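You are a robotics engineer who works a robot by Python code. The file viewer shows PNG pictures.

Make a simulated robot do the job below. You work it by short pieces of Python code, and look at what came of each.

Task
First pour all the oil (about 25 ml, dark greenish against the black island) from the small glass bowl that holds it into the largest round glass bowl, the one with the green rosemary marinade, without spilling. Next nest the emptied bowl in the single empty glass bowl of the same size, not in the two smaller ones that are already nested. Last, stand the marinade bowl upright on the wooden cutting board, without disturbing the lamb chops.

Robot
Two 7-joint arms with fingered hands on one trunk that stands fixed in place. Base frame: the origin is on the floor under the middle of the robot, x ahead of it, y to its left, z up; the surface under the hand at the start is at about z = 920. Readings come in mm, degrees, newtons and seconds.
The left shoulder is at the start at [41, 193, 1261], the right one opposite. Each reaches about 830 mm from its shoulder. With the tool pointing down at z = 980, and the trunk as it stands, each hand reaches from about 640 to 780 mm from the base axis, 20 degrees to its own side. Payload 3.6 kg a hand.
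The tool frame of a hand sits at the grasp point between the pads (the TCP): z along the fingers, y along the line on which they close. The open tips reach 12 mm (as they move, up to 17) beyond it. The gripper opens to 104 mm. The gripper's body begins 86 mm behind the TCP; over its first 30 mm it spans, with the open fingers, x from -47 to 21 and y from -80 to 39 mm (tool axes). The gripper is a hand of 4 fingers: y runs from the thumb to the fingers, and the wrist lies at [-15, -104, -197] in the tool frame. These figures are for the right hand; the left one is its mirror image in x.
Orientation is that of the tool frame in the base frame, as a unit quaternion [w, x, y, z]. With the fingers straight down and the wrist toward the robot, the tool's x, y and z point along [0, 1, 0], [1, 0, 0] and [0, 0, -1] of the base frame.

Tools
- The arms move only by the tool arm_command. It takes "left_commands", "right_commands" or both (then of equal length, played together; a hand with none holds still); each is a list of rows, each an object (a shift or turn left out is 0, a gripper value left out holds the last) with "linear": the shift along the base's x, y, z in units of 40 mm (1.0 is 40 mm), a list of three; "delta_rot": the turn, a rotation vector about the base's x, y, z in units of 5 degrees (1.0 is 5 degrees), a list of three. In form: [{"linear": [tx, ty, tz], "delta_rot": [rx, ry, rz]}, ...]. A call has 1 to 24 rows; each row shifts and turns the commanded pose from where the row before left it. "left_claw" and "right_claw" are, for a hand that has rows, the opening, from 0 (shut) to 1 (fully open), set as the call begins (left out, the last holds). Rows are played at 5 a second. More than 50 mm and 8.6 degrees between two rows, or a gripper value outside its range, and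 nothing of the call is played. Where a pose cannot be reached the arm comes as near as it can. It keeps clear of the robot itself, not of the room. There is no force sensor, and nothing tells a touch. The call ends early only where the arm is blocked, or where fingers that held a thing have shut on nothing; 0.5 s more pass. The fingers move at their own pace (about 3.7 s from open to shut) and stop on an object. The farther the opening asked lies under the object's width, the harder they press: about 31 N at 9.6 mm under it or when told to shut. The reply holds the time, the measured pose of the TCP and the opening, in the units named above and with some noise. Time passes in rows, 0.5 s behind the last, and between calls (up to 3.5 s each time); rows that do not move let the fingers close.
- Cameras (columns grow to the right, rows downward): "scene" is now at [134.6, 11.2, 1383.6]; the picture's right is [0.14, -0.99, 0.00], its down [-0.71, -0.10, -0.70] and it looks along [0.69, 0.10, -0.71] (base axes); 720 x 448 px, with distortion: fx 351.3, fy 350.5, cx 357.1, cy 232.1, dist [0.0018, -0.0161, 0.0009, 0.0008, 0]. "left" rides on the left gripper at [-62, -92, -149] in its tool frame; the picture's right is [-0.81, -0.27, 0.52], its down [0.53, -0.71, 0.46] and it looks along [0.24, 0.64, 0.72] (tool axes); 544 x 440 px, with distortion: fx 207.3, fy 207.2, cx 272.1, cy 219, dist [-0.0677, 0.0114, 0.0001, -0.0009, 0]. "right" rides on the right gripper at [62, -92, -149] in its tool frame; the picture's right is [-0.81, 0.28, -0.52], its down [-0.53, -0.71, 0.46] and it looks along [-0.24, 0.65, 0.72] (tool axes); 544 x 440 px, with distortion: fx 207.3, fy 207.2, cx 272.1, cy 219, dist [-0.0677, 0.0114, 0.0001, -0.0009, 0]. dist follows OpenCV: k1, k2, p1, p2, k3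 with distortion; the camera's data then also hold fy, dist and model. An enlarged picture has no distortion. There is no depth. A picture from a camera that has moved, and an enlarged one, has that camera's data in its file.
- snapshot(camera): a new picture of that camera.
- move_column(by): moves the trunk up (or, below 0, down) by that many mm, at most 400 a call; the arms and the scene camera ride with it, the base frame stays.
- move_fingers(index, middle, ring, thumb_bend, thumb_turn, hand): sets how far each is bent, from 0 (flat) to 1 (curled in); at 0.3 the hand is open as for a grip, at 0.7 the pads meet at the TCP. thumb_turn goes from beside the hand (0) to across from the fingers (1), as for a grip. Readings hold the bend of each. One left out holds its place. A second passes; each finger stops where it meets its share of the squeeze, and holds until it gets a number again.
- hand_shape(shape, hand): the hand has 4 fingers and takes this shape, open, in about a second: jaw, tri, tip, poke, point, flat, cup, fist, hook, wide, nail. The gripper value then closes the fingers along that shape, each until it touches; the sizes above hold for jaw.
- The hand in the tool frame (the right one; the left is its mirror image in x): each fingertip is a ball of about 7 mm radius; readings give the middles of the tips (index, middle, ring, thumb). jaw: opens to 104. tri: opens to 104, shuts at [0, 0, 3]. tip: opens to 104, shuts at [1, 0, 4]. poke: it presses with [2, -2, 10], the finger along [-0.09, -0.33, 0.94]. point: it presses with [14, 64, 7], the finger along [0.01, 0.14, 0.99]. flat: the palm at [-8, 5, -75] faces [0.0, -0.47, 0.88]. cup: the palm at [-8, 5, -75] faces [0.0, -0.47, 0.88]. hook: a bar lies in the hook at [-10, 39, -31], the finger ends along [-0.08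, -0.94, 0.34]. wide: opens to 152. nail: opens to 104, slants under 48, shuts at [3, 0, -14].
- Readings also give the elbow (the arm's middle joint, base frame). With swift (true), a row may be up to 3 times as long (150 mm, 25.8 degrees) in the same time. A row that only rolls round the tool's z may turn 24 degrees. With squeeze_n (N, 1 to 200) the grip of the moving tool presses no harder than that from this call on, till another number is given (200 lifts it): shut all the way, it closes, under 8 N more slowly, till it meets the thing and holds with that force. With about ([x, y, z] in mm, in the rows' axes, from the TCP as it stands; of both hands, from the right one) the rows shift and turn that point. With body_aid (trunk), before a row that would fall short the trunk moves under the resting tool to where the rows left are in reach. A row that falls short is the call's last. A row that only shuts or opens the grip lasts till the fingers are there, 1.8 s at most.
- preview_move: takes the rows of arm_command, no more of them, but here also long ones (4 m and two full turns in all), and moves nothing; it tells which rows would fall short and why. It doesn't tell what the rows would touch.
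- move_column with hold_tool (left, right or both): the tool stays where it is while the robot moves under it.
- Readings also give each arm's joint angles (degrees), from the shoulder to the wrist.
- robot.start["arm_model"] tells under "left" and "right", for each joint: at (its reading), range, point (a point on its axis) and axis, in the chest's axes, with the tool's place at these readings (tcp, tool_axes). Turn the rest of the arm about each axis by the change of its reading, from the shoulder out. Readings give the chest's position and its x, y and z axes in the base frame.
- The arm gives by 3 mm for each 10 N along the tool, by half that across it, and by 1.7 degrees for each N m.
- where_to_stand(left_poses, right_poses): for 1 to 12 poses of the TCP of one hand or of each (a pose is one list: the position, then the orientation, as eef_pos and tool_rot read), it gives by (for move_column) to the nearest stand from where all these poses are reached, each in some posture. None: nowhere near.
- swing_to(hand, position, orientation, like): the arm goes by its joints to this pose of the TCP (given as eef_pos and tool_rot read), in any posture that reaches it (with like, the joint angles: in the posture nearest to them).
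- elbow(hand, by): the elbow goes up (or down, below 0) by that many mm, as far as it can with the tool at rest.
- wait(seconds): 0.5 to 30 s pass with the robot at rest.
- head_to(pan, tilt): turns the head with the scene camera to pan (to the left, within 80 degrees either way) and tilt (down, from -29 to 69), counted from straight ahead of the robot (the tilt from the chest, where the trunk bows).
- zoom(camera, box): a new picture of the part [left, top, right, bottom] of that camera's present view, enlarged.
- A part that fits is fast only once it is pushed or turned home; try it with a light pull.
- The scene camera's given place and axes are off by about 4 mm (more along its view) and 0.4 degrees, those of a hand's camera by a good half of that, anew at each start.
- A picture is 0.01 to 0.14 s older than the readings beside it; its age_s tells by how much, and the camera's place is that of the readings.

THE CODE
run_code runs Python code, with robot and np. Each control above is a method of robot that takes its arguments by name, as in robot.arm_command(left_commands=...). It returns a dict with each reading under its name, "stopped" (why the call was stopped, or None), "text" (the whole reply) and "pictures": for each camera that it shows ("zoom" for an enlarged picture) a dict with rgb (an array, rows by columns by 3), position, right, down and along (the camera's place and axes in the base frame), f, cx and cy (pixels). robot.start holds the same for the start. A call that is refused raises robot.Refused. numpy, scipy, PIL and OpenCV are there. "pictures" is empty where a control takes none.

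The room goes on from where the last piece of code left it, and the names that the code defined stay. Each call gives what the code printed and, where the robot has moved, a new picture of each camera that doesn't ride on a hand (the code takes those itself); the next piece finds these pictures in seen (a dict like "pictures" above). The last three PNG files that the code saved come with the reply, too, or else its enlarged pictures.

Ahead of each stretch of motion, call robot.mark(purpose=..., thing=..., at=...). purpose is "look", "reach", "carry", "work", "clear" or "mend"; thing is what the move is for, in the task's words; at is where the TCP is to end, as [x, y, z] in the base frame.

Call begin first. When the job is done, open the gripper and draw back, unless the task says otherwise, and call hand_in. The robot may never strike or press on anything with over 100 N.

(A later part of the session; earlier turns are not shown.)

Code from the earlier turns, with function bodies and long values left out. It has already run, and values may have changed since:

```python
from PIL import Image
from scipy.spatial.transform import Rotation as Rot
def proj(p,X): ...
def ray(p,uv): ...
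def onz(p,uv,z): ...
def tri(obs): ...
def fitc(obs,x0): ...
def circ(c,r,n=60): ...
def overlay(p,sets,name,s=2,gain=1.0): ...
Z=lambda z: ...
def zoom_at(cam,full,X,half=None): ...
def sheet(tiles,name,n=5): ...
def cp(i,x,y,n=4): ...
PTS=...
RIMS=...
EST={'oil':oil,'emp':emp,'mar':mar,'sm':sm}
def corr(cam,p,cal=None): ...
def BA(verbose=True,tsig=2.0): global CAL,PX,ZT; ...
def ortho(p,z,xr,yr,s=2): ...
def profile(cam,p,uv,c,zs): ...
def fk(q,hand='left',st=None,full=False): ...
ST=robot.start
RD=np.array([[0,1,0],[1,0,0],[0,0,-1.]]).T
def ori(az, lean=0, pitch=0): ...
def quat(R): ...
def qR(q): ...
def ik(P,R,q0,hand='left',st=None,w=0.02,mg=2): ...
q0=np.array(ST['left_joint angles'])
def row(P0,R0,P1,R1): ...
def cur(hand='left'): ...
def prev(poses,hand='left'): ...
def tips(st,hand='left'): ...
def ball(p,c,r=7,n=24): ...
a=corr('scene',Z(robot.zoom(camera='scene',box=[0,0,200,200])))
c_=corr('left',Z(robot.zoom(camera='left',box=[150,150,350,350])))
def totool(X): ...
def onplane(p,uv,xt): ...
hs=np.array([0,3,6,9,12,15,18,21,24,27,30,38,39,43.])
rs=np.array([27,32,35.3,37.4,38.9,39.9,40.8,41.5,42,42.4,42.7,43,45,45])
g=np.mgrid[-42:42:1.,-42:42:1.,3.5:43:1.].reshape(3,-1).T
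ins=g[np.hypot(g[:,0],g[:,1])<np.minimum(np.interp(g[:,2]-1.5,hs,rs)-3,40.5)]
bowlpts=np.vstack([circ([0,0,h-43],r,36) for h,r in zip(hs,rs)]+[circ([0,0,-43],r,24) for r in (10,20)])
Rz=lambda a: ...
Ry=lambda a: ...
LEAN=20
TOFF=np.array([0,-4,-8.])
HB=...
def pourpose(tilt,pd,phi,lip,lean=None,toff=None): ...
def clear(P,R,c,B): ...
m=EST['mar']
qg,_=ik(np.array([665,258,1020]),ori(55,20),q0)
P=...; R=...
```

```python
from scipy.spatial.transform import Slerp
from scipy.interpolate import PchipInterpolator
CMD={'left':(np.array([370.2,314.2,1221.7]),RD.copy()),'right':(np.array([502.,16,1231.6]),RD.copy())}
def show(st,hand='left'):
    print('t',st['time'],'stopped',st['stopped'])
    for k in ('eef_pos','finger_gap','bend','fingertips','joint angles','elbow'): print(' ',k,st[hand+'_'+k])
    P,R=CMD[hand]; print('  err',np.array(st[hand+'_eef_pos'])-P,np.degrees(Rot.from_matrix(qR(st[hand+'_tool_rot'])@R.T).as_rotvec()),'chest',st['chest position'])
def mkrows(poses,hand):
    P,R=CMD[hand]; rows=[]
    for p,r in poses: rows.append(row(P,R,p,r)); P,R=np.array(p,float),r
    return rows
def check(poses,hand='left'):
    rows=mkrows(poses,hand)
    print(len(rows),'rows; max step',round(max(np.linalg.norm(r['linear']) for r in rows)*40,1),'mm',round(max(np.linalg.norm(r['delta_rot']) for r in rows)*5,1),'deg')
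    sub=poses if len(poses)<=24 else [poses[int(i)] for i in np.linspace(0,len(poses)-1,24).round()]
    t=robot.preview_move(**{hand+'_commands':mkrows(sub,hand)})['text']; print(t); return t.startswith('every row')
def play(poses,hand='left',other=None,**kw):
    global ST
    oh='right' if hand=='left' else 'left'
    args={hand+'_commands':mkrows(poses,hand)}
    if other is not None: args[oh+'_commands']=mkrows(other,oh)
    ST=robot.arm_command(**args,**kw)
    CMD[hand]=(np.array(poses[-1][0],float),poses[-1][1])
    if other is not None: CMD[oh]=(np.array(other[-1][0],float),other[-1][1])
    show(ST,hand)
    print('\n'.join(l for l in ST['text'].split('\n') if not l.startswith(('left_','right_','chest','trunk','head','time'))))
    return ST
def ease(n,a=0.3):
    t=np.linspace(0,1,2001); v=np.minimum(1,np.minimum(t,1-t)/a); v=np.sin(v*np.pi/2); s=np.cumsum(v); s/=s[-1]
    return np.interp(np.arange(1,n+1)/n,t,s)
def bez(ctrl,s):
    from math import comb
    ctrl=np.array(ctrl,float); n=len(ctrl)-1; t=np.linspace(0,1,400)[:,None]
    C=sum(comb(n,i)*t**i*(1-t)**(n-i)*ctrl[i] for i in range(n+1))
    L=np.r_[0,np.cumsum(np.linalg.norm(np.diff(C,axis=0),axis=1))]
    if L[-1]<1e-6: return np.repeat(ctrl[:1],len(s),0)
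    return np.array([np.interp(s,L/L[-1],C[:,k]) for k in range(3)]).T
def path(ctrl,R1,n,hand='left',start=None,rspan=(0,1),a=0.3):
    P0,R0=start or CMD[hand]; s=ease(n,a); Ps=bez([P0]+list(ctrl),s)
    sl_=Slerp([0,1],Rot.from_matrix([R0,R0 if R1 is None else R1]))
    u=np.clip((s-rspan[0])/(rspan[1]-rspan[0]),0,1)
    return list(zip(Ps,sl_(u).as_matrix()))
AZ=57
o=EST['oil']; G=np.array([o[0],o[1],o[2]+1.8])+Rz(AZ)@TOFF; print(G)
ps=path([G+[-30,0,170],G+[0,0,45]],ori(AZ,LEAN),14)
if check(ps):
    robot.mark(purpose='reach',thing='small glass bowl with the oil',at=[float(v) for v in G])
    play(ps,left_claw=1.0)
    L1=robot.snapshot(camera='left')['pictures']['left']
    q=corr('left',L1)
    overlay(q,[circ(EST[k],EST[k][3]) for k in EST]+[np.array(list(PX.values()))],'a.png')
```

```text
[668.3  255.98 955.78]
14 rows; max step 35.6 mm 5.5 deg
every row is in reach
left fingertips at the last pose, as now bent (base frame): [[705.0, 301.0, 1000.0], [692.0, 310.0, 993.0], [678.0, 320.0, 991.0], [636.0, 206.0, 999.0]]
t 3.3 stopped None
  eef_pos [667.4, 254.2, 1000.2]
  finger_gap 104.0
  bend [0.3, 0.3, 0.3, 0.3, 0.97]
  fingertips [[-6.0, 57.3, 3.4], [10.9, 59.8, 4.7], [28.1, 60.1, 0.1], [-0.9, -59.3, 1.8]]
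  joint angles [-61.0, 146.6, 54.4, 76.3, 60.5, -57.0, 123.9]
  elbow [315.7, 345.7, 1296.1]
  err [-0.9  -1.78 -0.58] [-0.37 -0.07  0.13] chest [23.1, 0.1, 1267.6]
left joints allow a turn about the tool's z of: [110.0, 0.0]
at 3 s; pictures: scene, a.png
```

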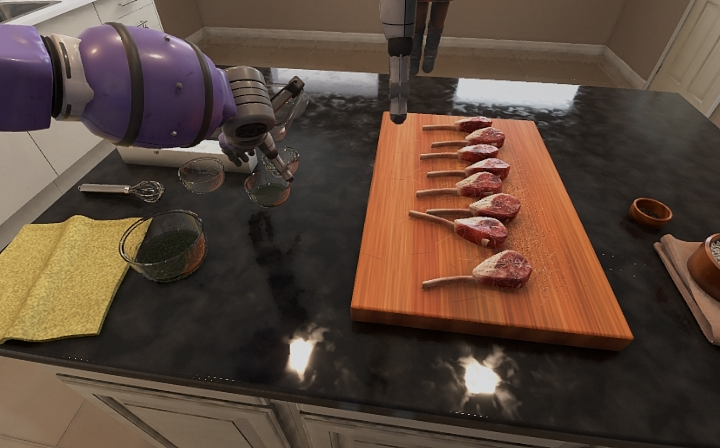

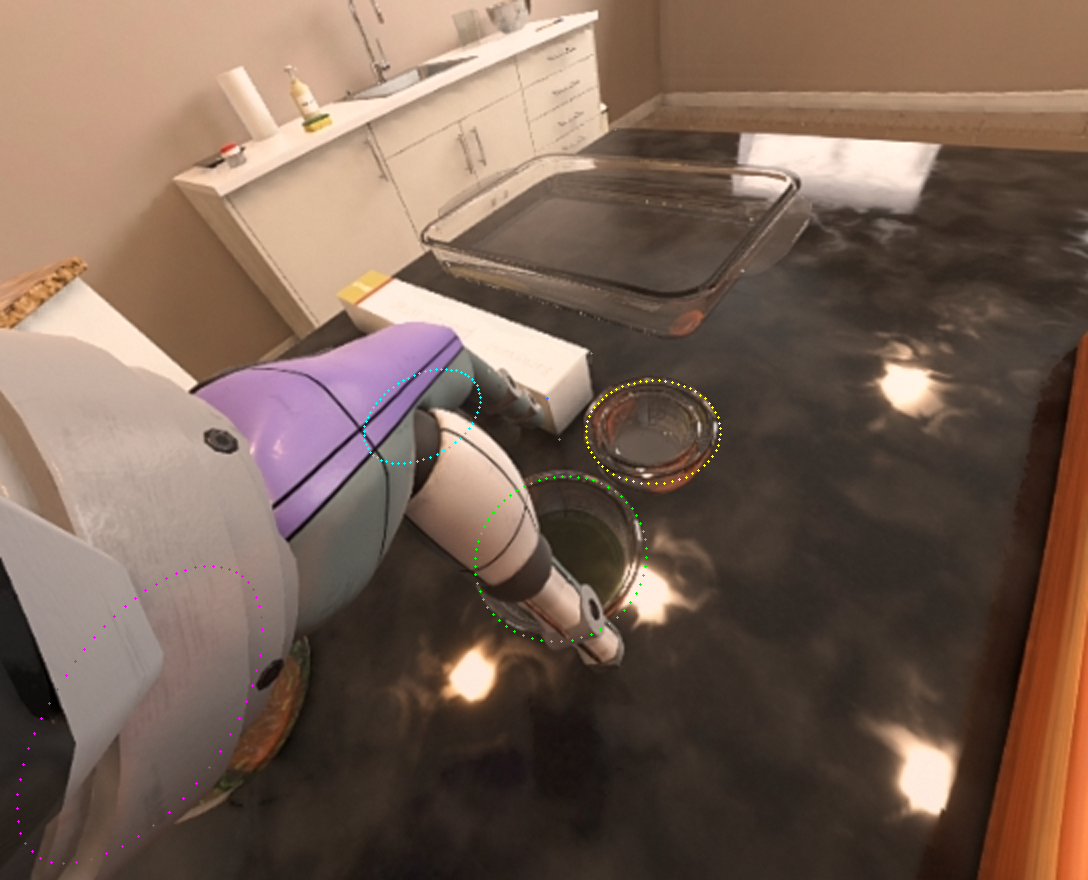

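```python
zl3=Z(robot.zoom(camera='left',box=[230,225,345,335]))
zl4=Z(robot.zoom(camera='left',box=[255,165,370,255]))
zs4=Z(robot.zoom(camera='scene',box=[200,130,330,215]))
overlay(corr('left',zl3),[circ(EST['oil'],EST['oil'][3])],'a.png',gain=1.2)
overlay(corr('left',zl4),[circ(EST['sm'],EST['sm'][3]),np.array(list(PX.values()))],'b.png',gain=1.0)
q=corr('scene',zs4)
overlay(q,[ball(q,c) for c in tips(ST)],'c.png',gain=1.5)
```

```text
at 3 s; pictures: a.png, b.png, c.png
```

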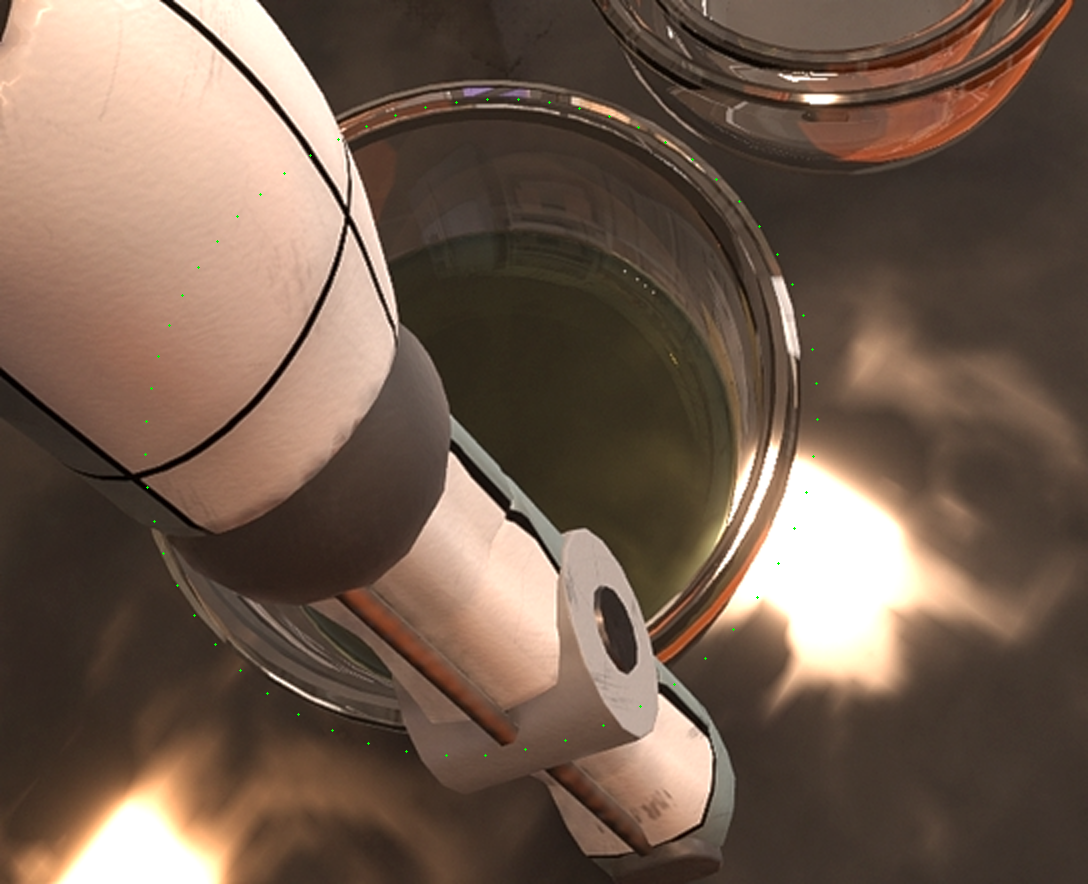

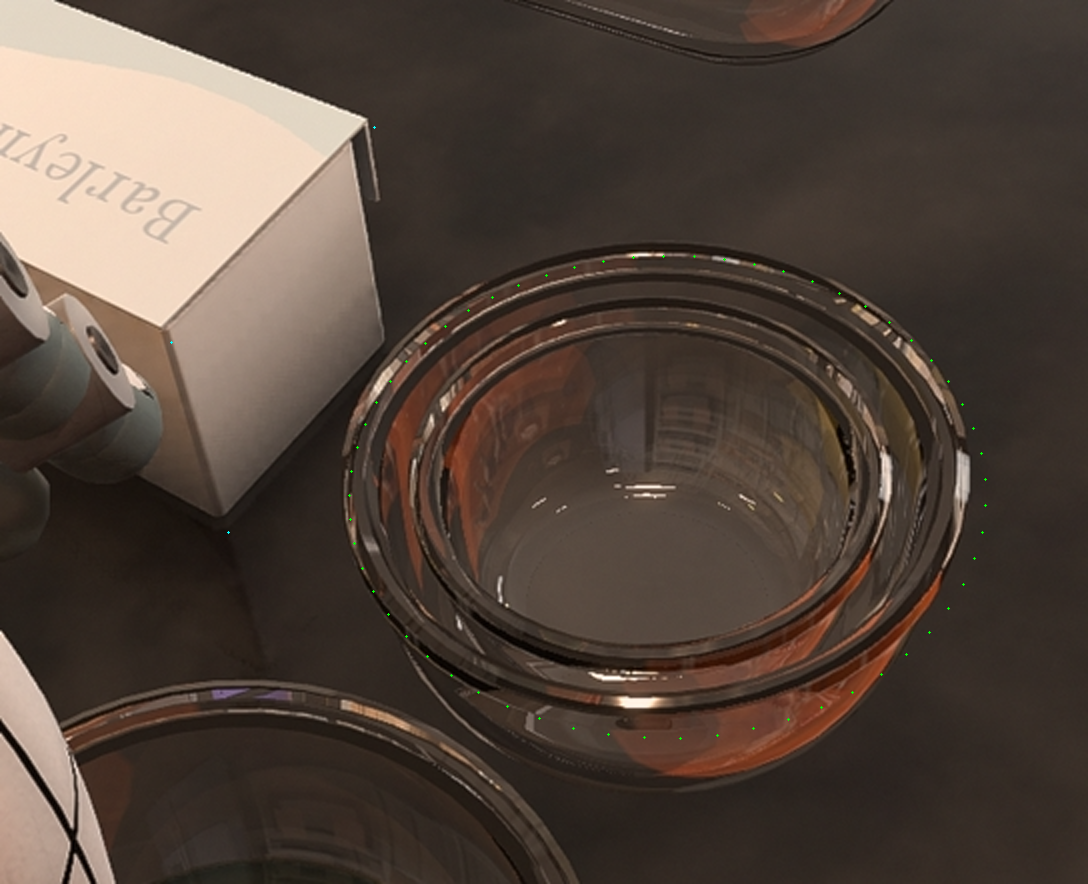

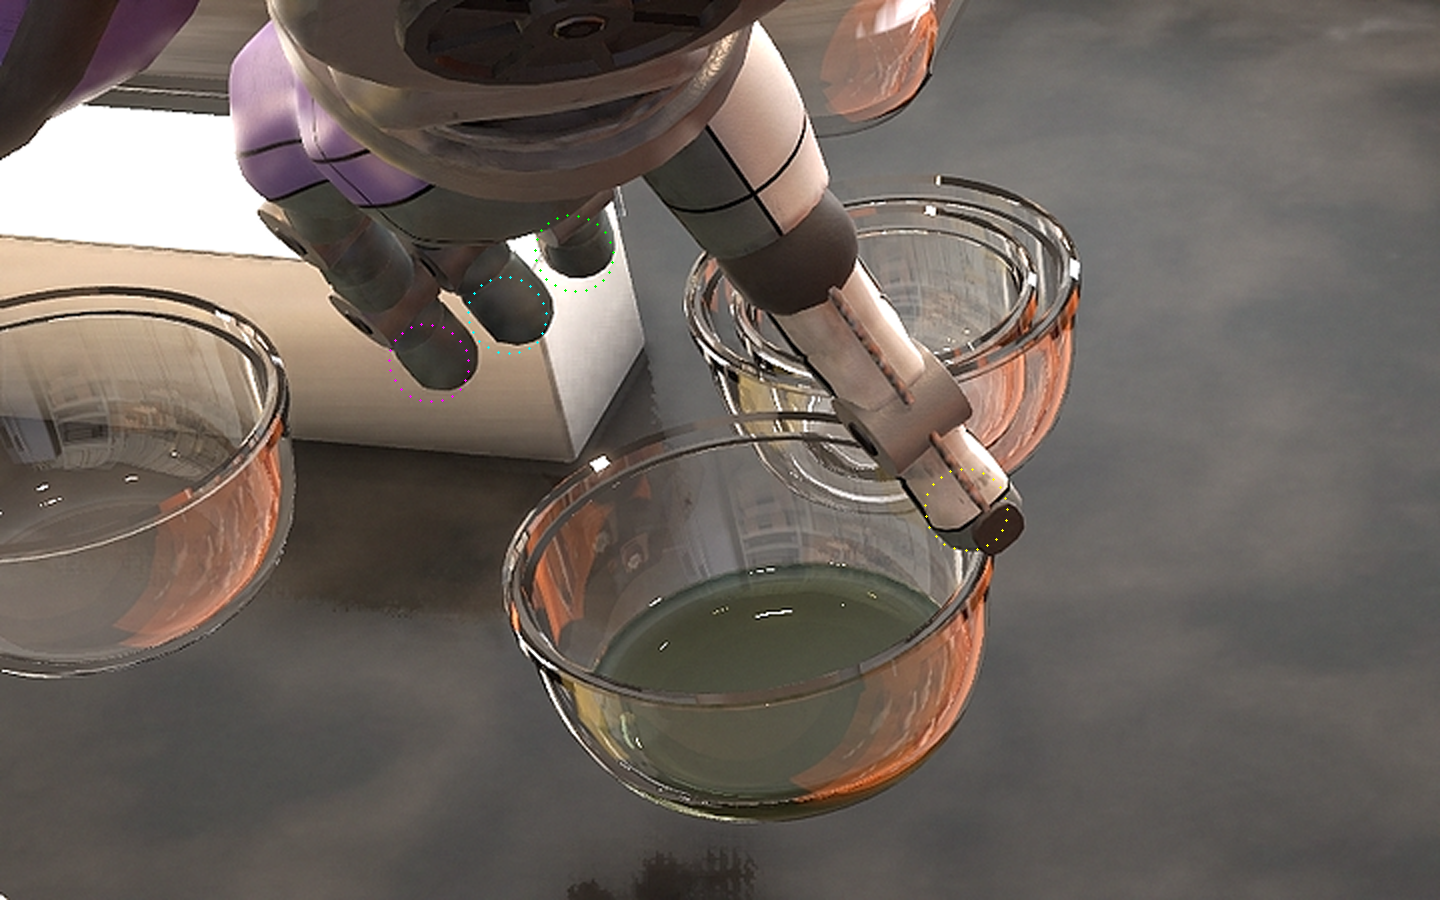

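```python
h2=lambda L:(np.array(L,float)+.5)/2-.5
RIMS['oil'].append(('left',zl3,h2([(345,116),(400,92),(450,82),(510,80),(570,88),(630,108),(690,145),(740,195),(778,255),(798,320),(801,385),(790,460),(760,535),(715,595),(665,642),(395,729),(330,714),(270,683),(215,635),(175,580),(153,532)])))
RIMS['sm'].append(('left',zl4,h2([(343,470),(355,405),(400,345),(470,290),(560,254),(660,242),(760,254),(850,288),(920,343),(960,410),(970,480),(950,560),(890,637),(800,688),(680,711),(560,704),(460,668),(390,610),(352,540)])))
PTS['boxNT'][0].append(('left',zl4,h2((163,328)))); PTS['boxFT'][0].append(('left',zl4,h2((367,119)))); PTS['boxNB'][0].append(('left',zl4,h2((220,519))))
BA()
o=EST['oil']; m=EST['mar']; e=EST['emp']
for AZ,LEAN in ((55,20),(52,20),(52,22),(50,20)):
    G=np.array([o[0],o[1],o[2]+1.8])+Rz(AZ)@TOFF; N=np.array([e[0],e[1],e[2]+1.8+22])+Rz(AZ)@TOFF
    R=ori(AZ,LEAN); pd,phi=-95,70
    lip=np.array([m[0],m[1],1005])-5*Rz(pd)[:,0]
    pp=[pourpose(t,pd,phi,lip+[0,0,np.interp(t,[0,45,85],[40,5,-4])])[:2] for t in (0,20,45,65,85,100,112)]
    print(AZ,LEAN,prev([(G+[0,0,20],R),(G,R),(G+[0,0,50],R)]+pp+pp[-2::-1]+[(N+[0,0,40],R),(N,R),(N+[0,0,40],R)]).split('\n')[0])
```

```text
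{'scene': array([ 1.15, -0.76,  0.78,  0.34,  0.1 , -0.26]), 'left': array([-1.73,  2.25, -3.29, -0.26,  0.  , -0.05]), 'right': array([-1.18,  1.52,  1.5 ,  0.16, -0.14,  0.22])}
{'bNL': array([407.86,  54.75, 956.89]), 'bFL': array([1004.37,   60.16,  957.45]), 'bNR': array([ 410.44, -322.39,  957.21]), 'bFR': array([1009.99, -317.67,  957.25]), 'clothNR': array([332.26, 412.01, 920.32]), 'cntFL': array([1354.02,  700.16,  919.92]), 'boxNT': array([740.4 , 331.03, 966.74]), 'boxFT': array([790.53, 331.86, 967.04]), 'boxNB': array([740.63, 331.25, 921.16])}
table 920.3943445718381 1.5463369380282284
oil [663.96 260.26 961.8   45.1 ] [0.87 0.69 1.52 0.18]
emp [685.82 409.41 961.8   45.08] [0.99 0.8  1.54 0.21]
mar [480.56 370.99 981.95  62.76] [0.96 0.95 1.79 0.28]
sm [759.51 263.72 959.33  40.19] [1.07 0.75 1.66 0.21]
{'calscene': 0.6, 'calleft': 1.0, 'calright': 0.8, 'bNL0': 0.3, 'bNL1': 0.4, 'bNL2': 0.2, 'bFL0': 0.7, 'bFL1': 0.3, 'bFL2': 0.4, 'bNR0': 0.1, 'bNR1': 0.1, 'bFR0': 0.0, 'bFR1': 0.1, 'clothNR0': 0.2, 'clothNR1': 0.2, 'clothNRz': 0.0, 'cntFL0': 0.3, 'cntFL1': 0.4, 'cntFL2': 0.3, 'cntFLz': 0.3, 'boxNT0': 0.2, 'boxNT1': 0.4, 'boxNT2': 0.5, 'boxNT3': 0.0, 'boxFT0': 0.3, 'boxFT1': 0.3, 'boxFT2': 0.3, 'boxFT3': 0.4, 'boxNB0': 0.1, 'boxNB1': 0.3, 'boxNB2': 0.3, 'boxNB3': 0.1, 'boxNBz': 0.5, 'zt': 0.2, 'bz': 0.2, 'same': 0.0, 'oil0': 0.7, 'oil1': 0.4, 'oil2': 0.8, 'oil3': 0.6, 'emp0': 0.4, 'emp1': 0.7, 'mar0': 0.5, 'mar1': 0.6, 'sm0': 0.4, 'sm1': 0.9, 'sm2': 0.8, 'sm3': 0.4}
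55 20 every row is in reach
52 20 every row is in reach
52 22 every row is in reach
50 20 every row is in reach
at 3 s; pictures: scene
```

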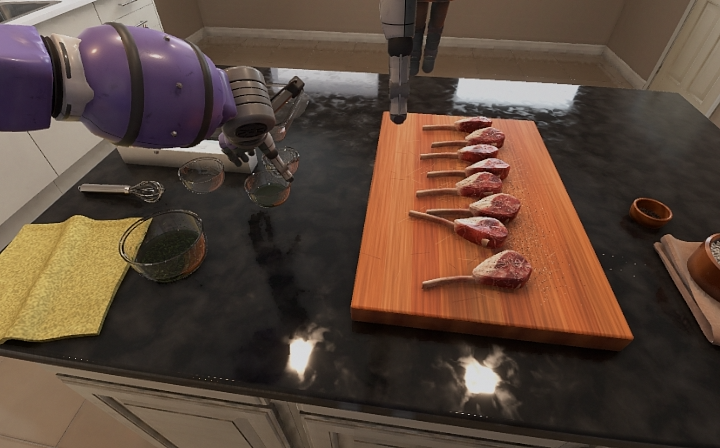

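```python
AZ,LEAN=52,20
G=np.array([o[0],o[1],o[2]+1.8])+Rz(AZ)@TOFF
ps=path([G+[0,0,30],G],ori(AZ,LEAN),6,rspan=(0,.6))
if check(ps):
    robot.mark(purpose='reach',thing='small glass bowl with the oil',at=[float(v) for v in G])
    play(ps)
    zl5=Z(robot.zoom(camera='left',box=[225,195,375,345]))
    zs5=Z(robot.zoom(camera='scene',box=[210,140,330,215]))
    q=corr('left',zl5); overlay(q,[circ(EST['oil'],EST['oil'][3])]+[ball(q,c) for c in tips(ST)],'a.png',gain=1.2)
    q=corr('scene',zs5); overlay(q,[circ(EST['oil'],EST['oil'][3])]+[ball(q,c) for c in tips(ST)],'b.png',gain=1.5)
    print(tips(ST), np.linalg.norm(tips(ST)[:,:2]-o[:2],axis=1))
```

```text
6 rows; max step 9.6 mm 1.8 deg
every row is in reach
left fingertips at the last pose, as now bent (base frame): [[708.0, 299.0, 955.0], [696.0, 309.0, 948.0], [683.0, 321.0, 946.0], [631.0, 210.0, 954.0]]
t 4.8 stopped None
  eef_pos [666.6, 259.0, 955.8]
  finger_gap 104.0
  bend [0.3, 0.3, 0.3, 0.3, 0.97]
  fingertips [[-6.0, 57.3, 3.4], [10.9, 59.8, 4.7], [28.1, 60.1, 0.1], [-0.9, -59.3, 1.8]]
  joint angles [-65.7, 146.4, 52.9, 74.2, 56.3, -49.7, 123.4]
  elbow [314.6, 344.8, 1275.7]
  err [-0.52  1.21  0.2 ] [-0.2  -0.03  0.04] chest [23.2, 0.2, 1267.5]
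left joints allow a turn about the tool's z of: [60.0, 0.0]
[[707.21 299.99 954.54]
 [696.58 311.43 947.49]
 [682.78 322.57 945.88]
 [631.28 211.34 954.56]] [58.73 60.69 65.1  58.83]
at 5 s; pictures: scene, a.png, b.png
```

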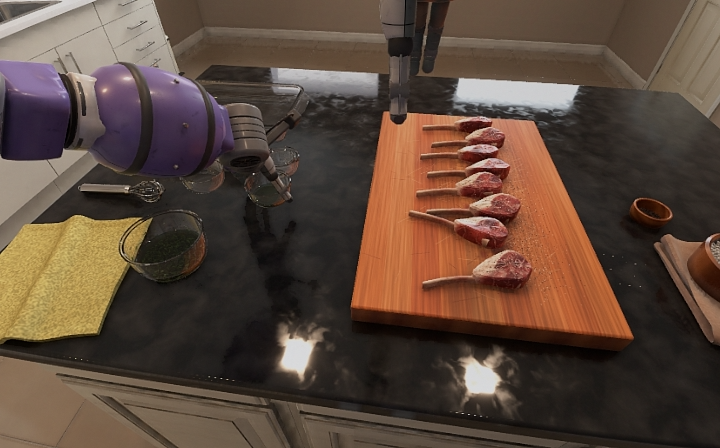

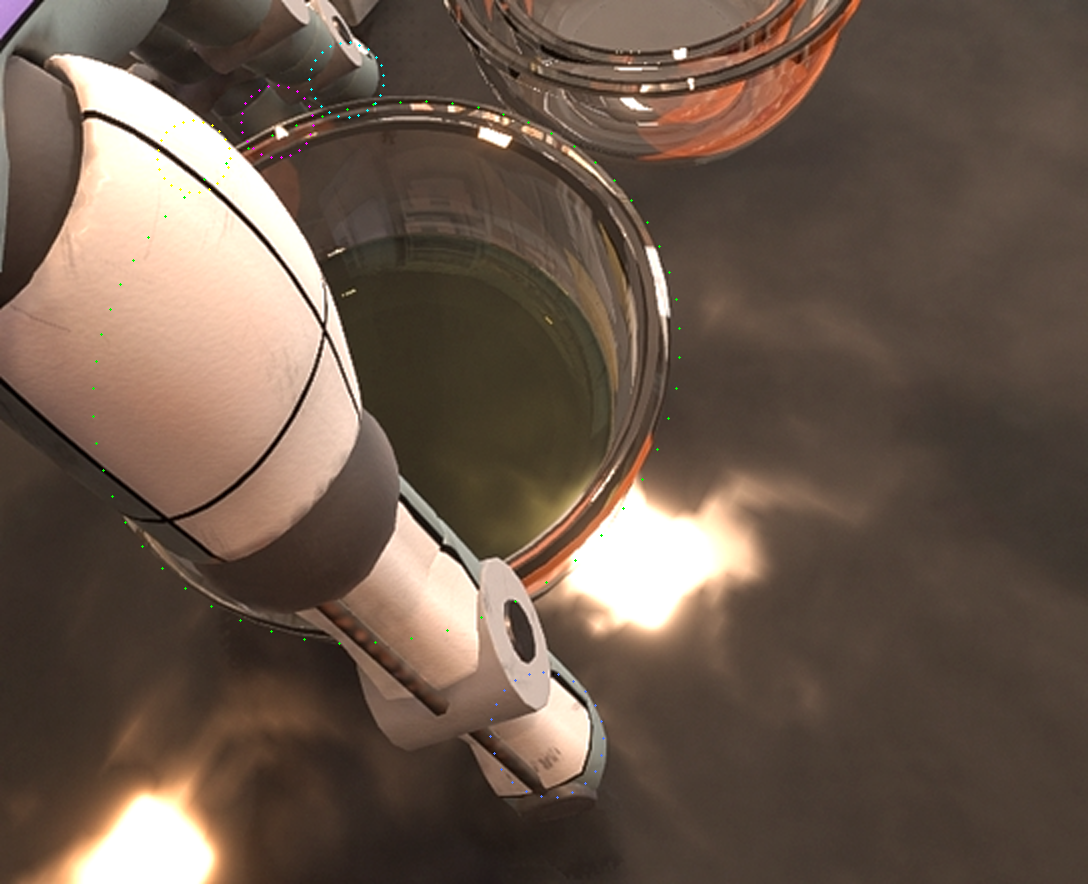

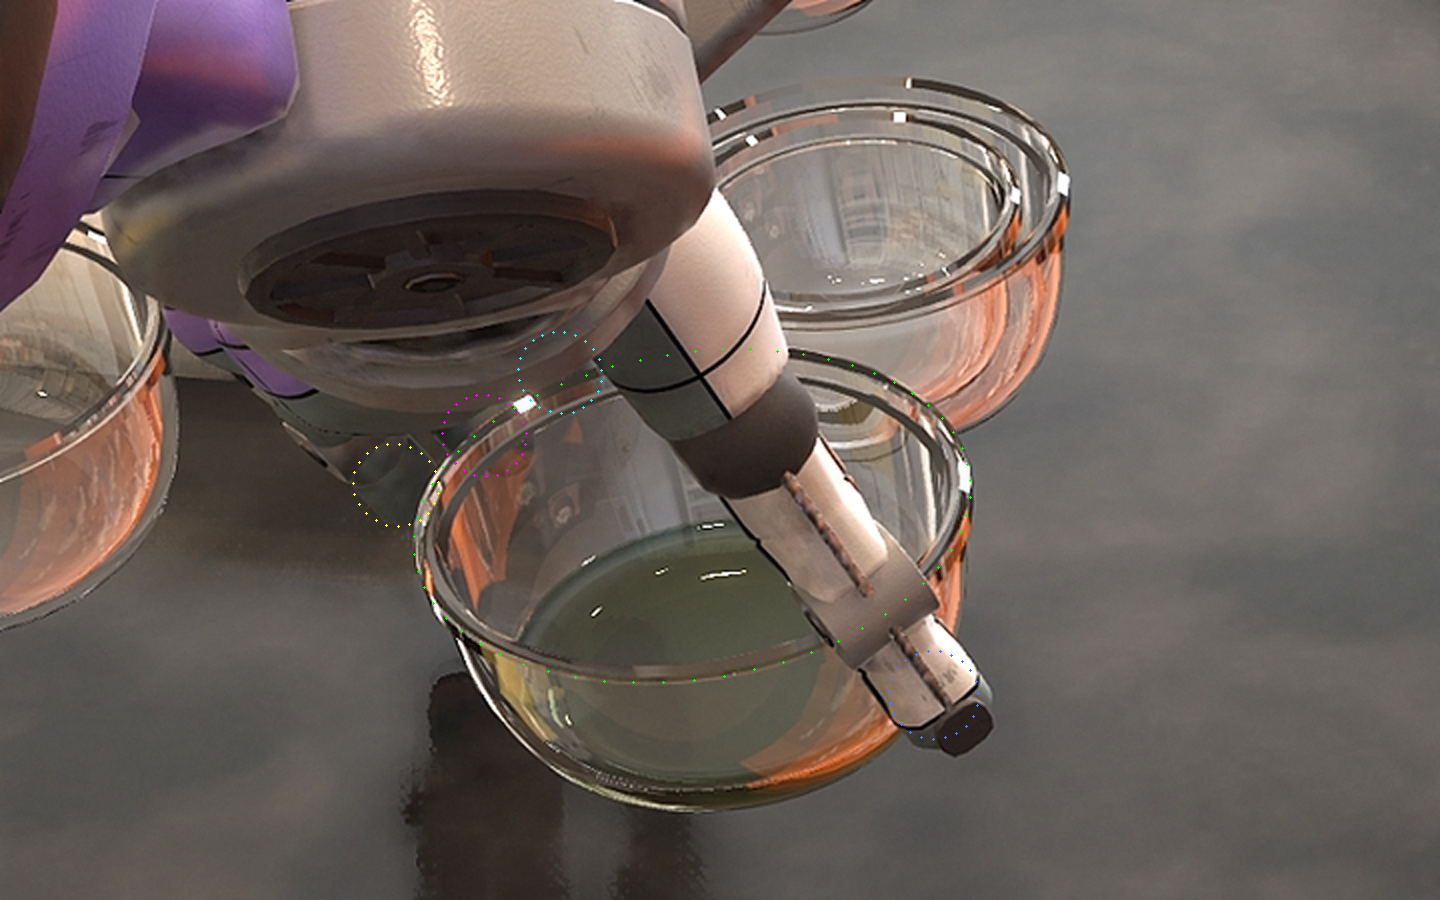

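```python
CMD['left']=(CMD['left'][0]+[-0.3,0.8,0.1],CMD['left'][1])
play([CMD['left']],left_claw=0.0,squeeze_n=12)
zl6=Z(robot.zoom(camera='left',box=[225,195,375,345]))
zs6=Z(robot.zoom(camera='scene',box=[210,140,330,215]))
zr6=Z(robot.zoom(camera='right',box=[85,135,185,225]))
q=corr('left',zl6); overlay(q,[circ(EST['oil'],EST['oil'][3])]+[ball(q,c) for c in tips(ST)],'a.png',gain=1.2)
q=corr('scene',zs6); overlay(q,[circ(EST['oil'],EST['oil'][3])]+[ball(q,c) for c in tips(ST)],'b.png',gain=1.5)
q=corr('right',zr6); overlay(q,[circ(EST['oil'],EST['oil'][3])]+[ball(q,c) for c in tips(ST)],'c.png',gain=1.5)
print(tips(ST), np.linalg.norm(tips(ST)[:,:2]-o[:2],axis=1))
```

```text
t 6.4 stopped None
  eef_pos [666.6, 258.9, 955.7]
  finger_gap 79.2
  bend [0.38, 0.38, 0.42, 0.41, 0.98]
  fingertips [[-6.1, 48.9, 3.9], [11.3, 49.0, 4.0], [26.9, 43.6, -0.2], [-0.2, -46.2, 3.1]]
  joint angles [-65.7, 146.4, 52.9, 74.2, 56.3, -49.7, 123.5]
  elbow [314.6, 344.8, 1275.7]
  err [-0.22  0.31 -0.  ] [-0.05  0.06  0.09] chest [23.3, 0.3, 1267.5]
left joints allow a turn about the tool's z of: [60.0, 0.0]
[[702.22 293.14 954.06]
 [689.4  303.24 948.02]
 [673.38 308.86 946.64]
 [639.19 221.68 952.91]] [50.44 49.94 49.51 45.84]
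at 6 s; pictures: scene, a.png, b.png, c.png
```

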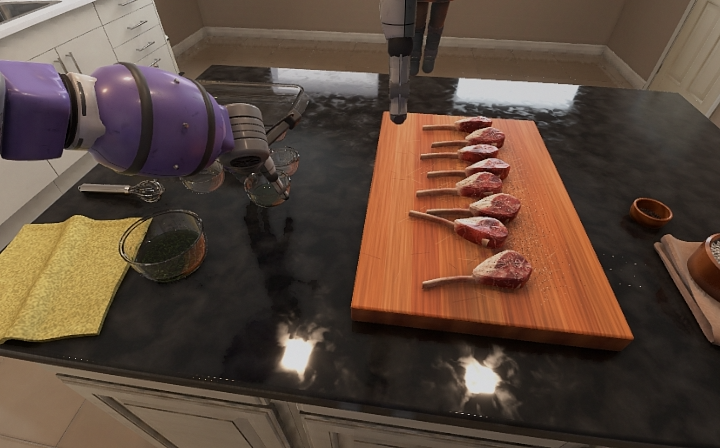

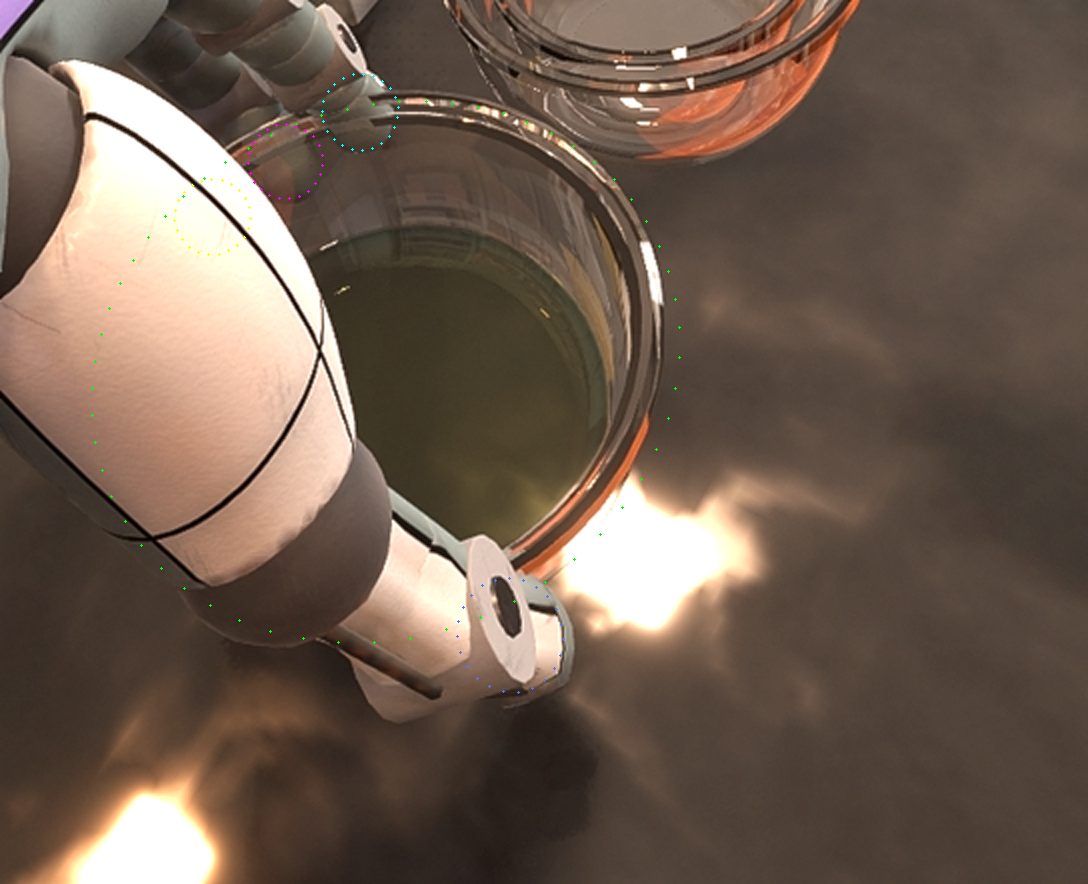

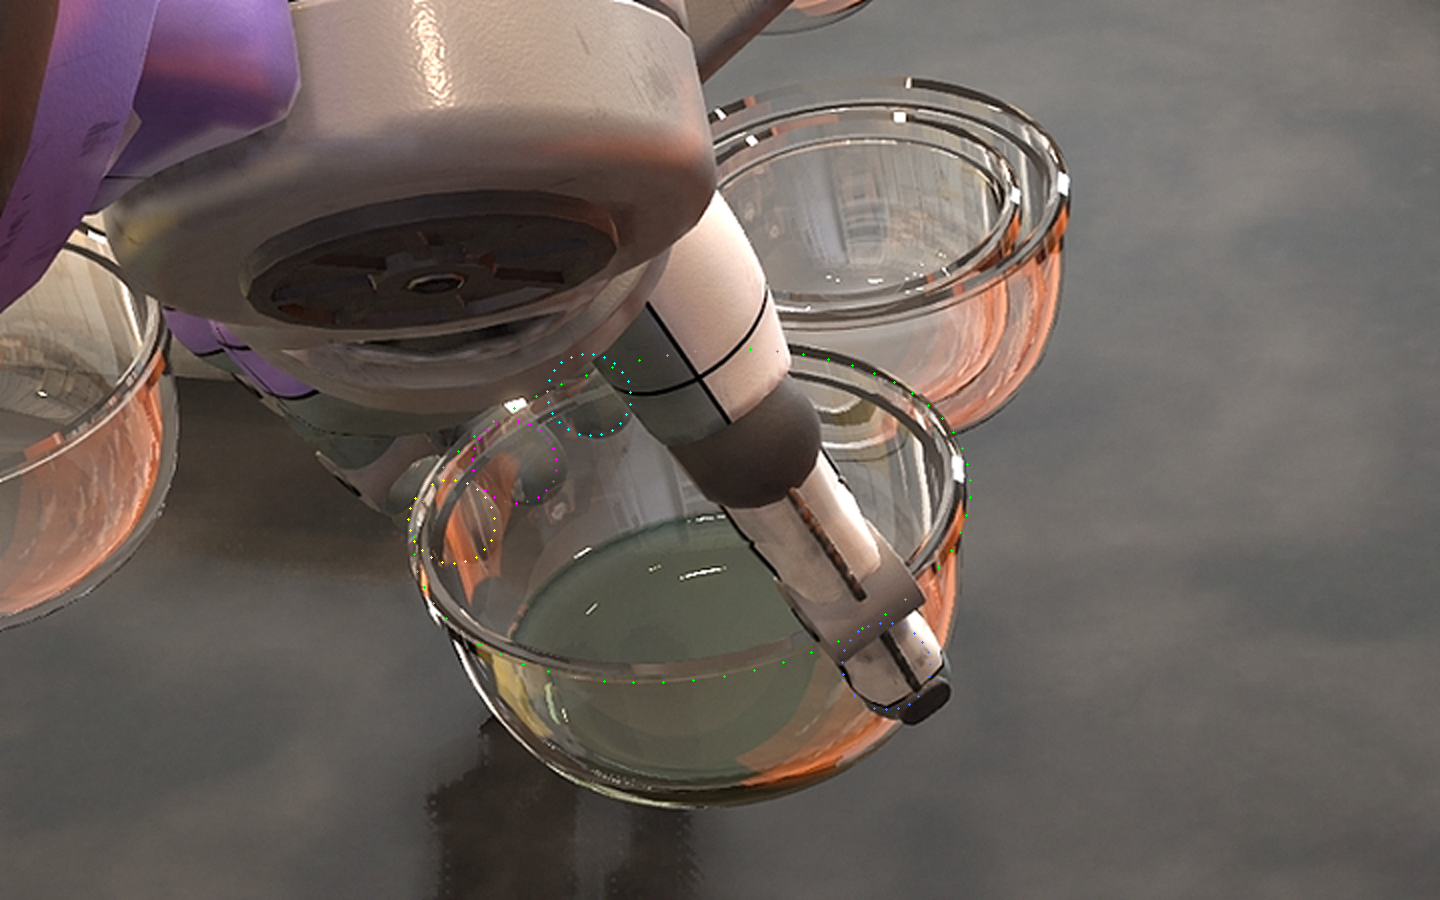

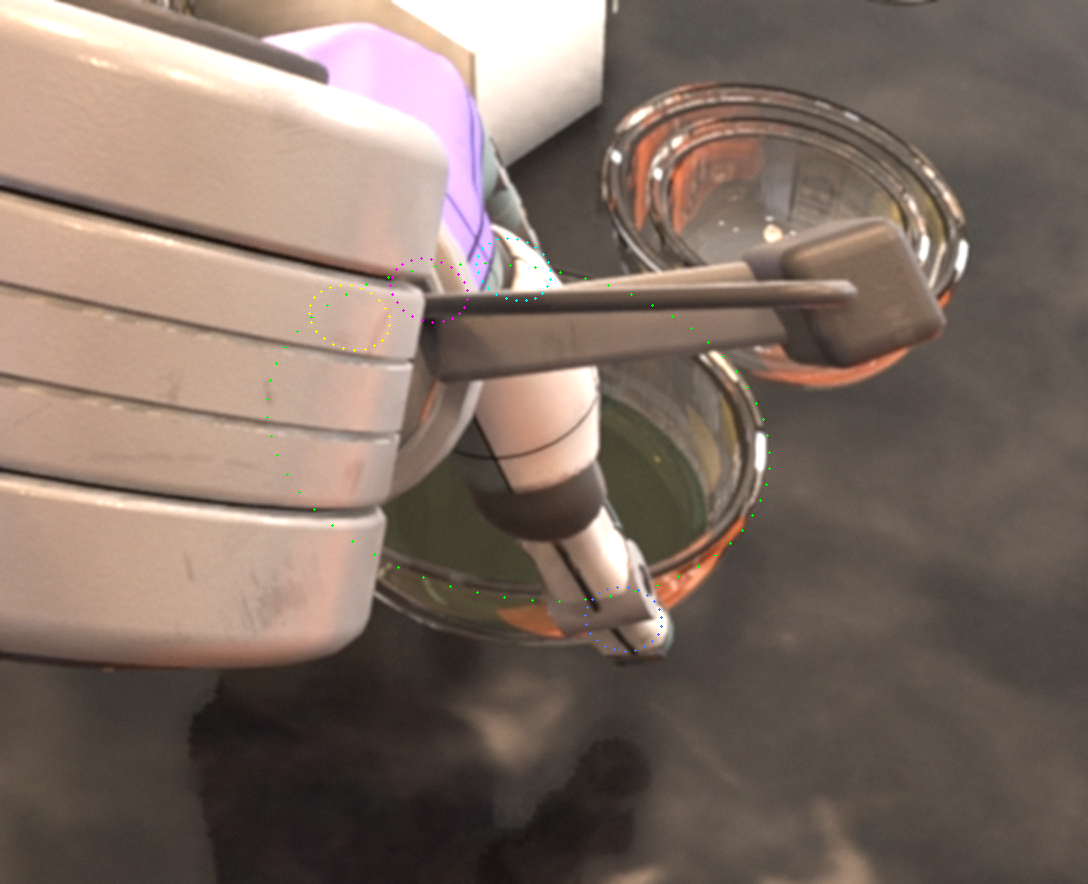

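```python
TOFF=np.array([-1.3,-3.7,-7.9]); G=CMD['left'][0].copy()
pd,phi=-95,70
lip=np.array([m[0],m[1],1005])-5*Rz(pd)[:,0]
PP=lambda t:pourpose(t,pd,phi,lip+[0,0,np.interp(t,[0,20,45,85],[40,25,5,-3])])
ps=path([G+[0,0,25],G+[-8,5,45]],None,6)
if check(ps):
    robot.mark(purpose='carry',thing='small glass bowl with the oil',at=[float(v) for v in PP(25)[0]])
    play(ps)
    zl7=Z(robot.zoom(camera='left',box=[225,195,375,345]))
    Image.fromarray(np.hstack([zl6['rgb'],zl7['rgb']])).resize((1632,663)).save('a.png')
```

```text
6 rows; max step 9.9 mm 0.0 deg
every row is in reach
left fingertips at the last pose, as now bent (base frame): [[694.0, 297.0, 999.0], [682.0, 307.0, 993.0], [666.0, 313.0, 991.0], [631.0, 225.0, 998.0]]
t 8.0 stopped None
  eef_pos [659.8, 263.6, 1000.2]
  finger_gap 79.6
  bend [0.38, 0.38, 0.42, 0.41, 0.99]
  fingertips [[-6.1, 48.9, 3.9], [10.9, 47.3, 3.1], [26.9, 43.6, -0.2], [-0.2, -46.2, 3.1]]
  joint angles [-59.5, 143.0, 53.0, 79.9, 59.1, -53.1, 120.7]
  elbow [301.2, 363.3, 1301.4]
  err [ 0.98  0.01 -0.5 ] [-0.2  -0.03  0.04] chest [23.2, 0.2, 1267.5]
left joints allow a turn about the tool's z of: [110.0, -20.0]
at 8 s; pictures: scene, a.png
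```

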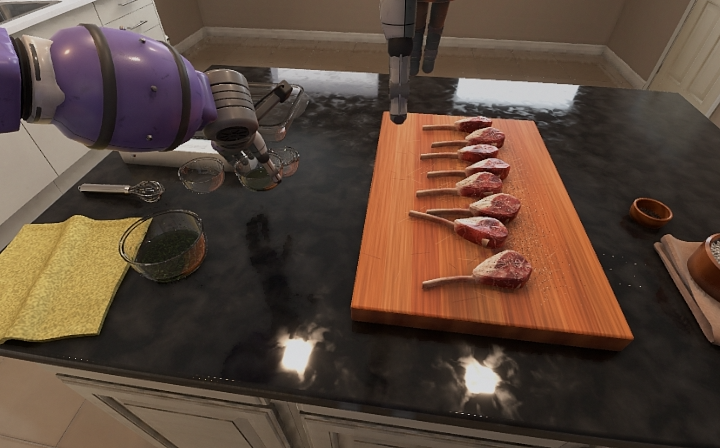

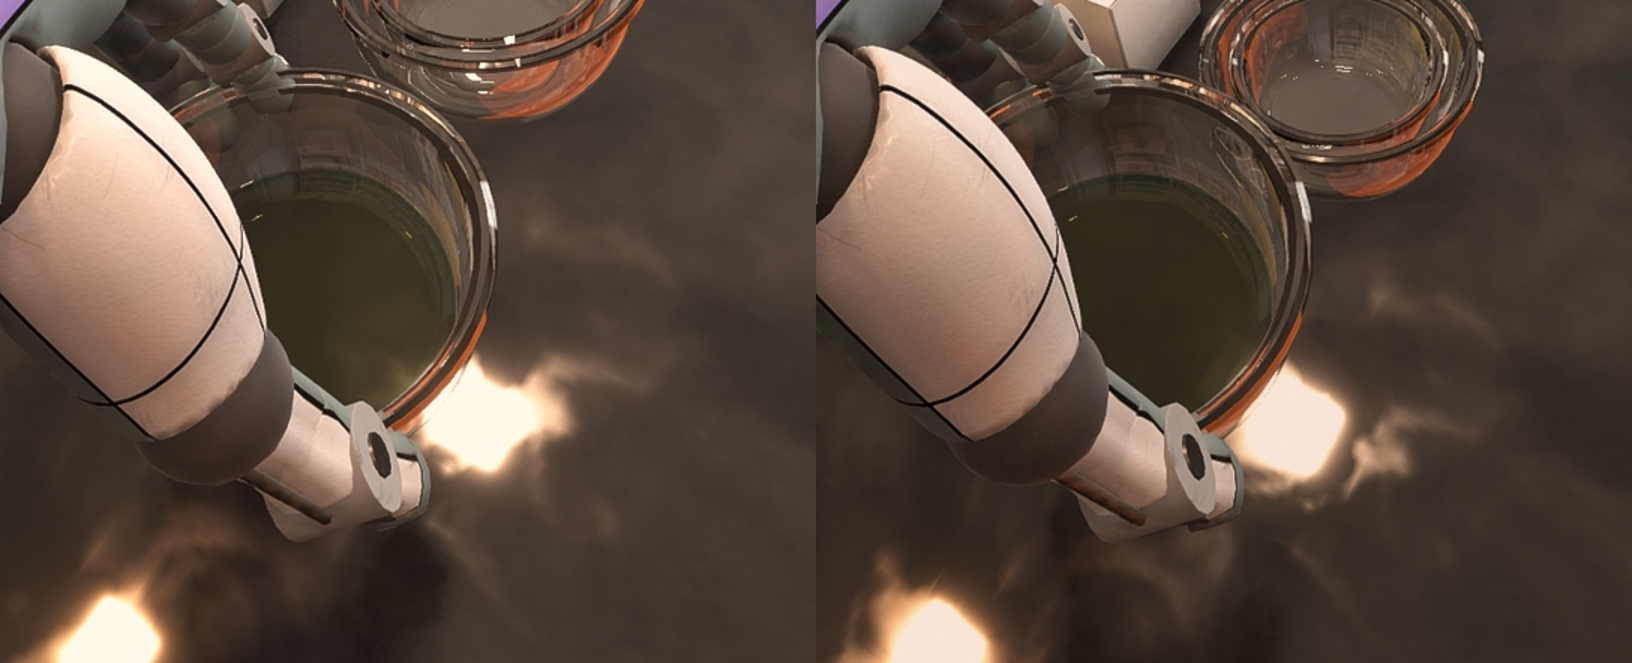

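```python
def lip_of(P,az): # lip point for a level bowl
    return P-Rz(az)@TOFF+Rz(az-phi)@[44,0,0]
lipz=lambda t:lip+[0,0,np.interp(t,[0,20,45,85],[42,27,7,-3])]
PP=lambda t:pourpose(t,pd,phi,lipz(t))
n=20; s=ease(n)
l0=lip_of(CMD['left'][0],AZ); l1=lipz(28)
Ls=bez([l0,l0+[-30,20,50],l1+[60,-5,45],l1],s)
tt=np.arange(1,n+1)/n
til=28*np.clip((tt-0.6)/0.4,0,1)**2*(3-2*np.clip((tt-0.6)/0.4,0,1))
full=[pourpose(t,(AZ-phi)+(pd-(AZ-phi))*u,phi,L) for t,u,L in zip(til,s,Ls)]
print([clear(*f)[0] for f in full]); print([int(f[2][2]) for f in full])
ps=[f[:2] for f in full]
ok=check(ps+[PP(t)[:2] for t in (50,70,90,112)]) and check(ps) and min(clear(*f)[0] for f in full)>=10
if ok:
    play(ps)
    zl8=Z(robot.zoom(camera='left',box=[200,170,440,380]))
    zs8=Z(robot.zoom(camera='scene',box=[60,150,260,295]))
    P,R,c,B=full[-1]
    for nm,cam,z in (('a','left',zl8),('b','scene',zs8)):
        overlay(corr(cam,z),[circ(m,m[3]),circ([0,0,-1.8],45)@B.T+c,np.array([l1-[0,0,k] for k in range(0,80,3)])],nm+'.png',gain=1.3)
```

```text
[98, 94, 88, 78, 67, 55, 45, 36, 30, 26, 26, 26, 25, 23, 22, 21, 20, 19, 18, 17]
[1010, 1015, 1022, 1029, 1035, 1041, 1045, 1049, 1051, 1053, 1053, 1053, 1052, 1052, 1052, 1051, 1049, 1048, 1046, 1046]
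24 rows; max step 17.5 mm 22.0 deg
every row is in reach
left fingertips at the last pose, as now bent (base frame): [[522.0, 373.0, 1022.0], [527.0, 373.0, 1038.0], [528.0, 368.0, 1055.0], [434.0, 368.0, 1057.0]]
20 rows; max step 17.5 mm 6.9 deg
every row is in reach
left fingertips at the last pose, as now bent (base frame): [[524.0, 391.0, 1025.0], [530.0, 407.0, 1027.0], [533.0, 422.0, 1034.0], [440.0, 433.0, 1042.0]]
t 12.4 stopped None
  eef_pos [481.1, 414.1, 1037.7]
  finger_gap 79.4
  bend [0.38, 0.38, 0.42, 0.41, 0.99]
  fingertips [[-6.1, 48.9, 3.9], [10.9, 47.3, 3.1], [26.9, 43.6, -0.2], [0.2, -47.3, 3.2]]
  joint angles [-41.3, 103.5, 51.1, 96.2, 93.1, -52.2, -7.2]
  elbow [129.3, 490.8, 1296.7]
  err [-0.9  -1.82 -0.16] [-0.4   0.1   0.34] chest [23.2, 0.3, 1267.5]
left joints allow a turn about the tool's z of: [110.0, -180.0]
at 14 s; pictures: scene, a.png, b.png
```

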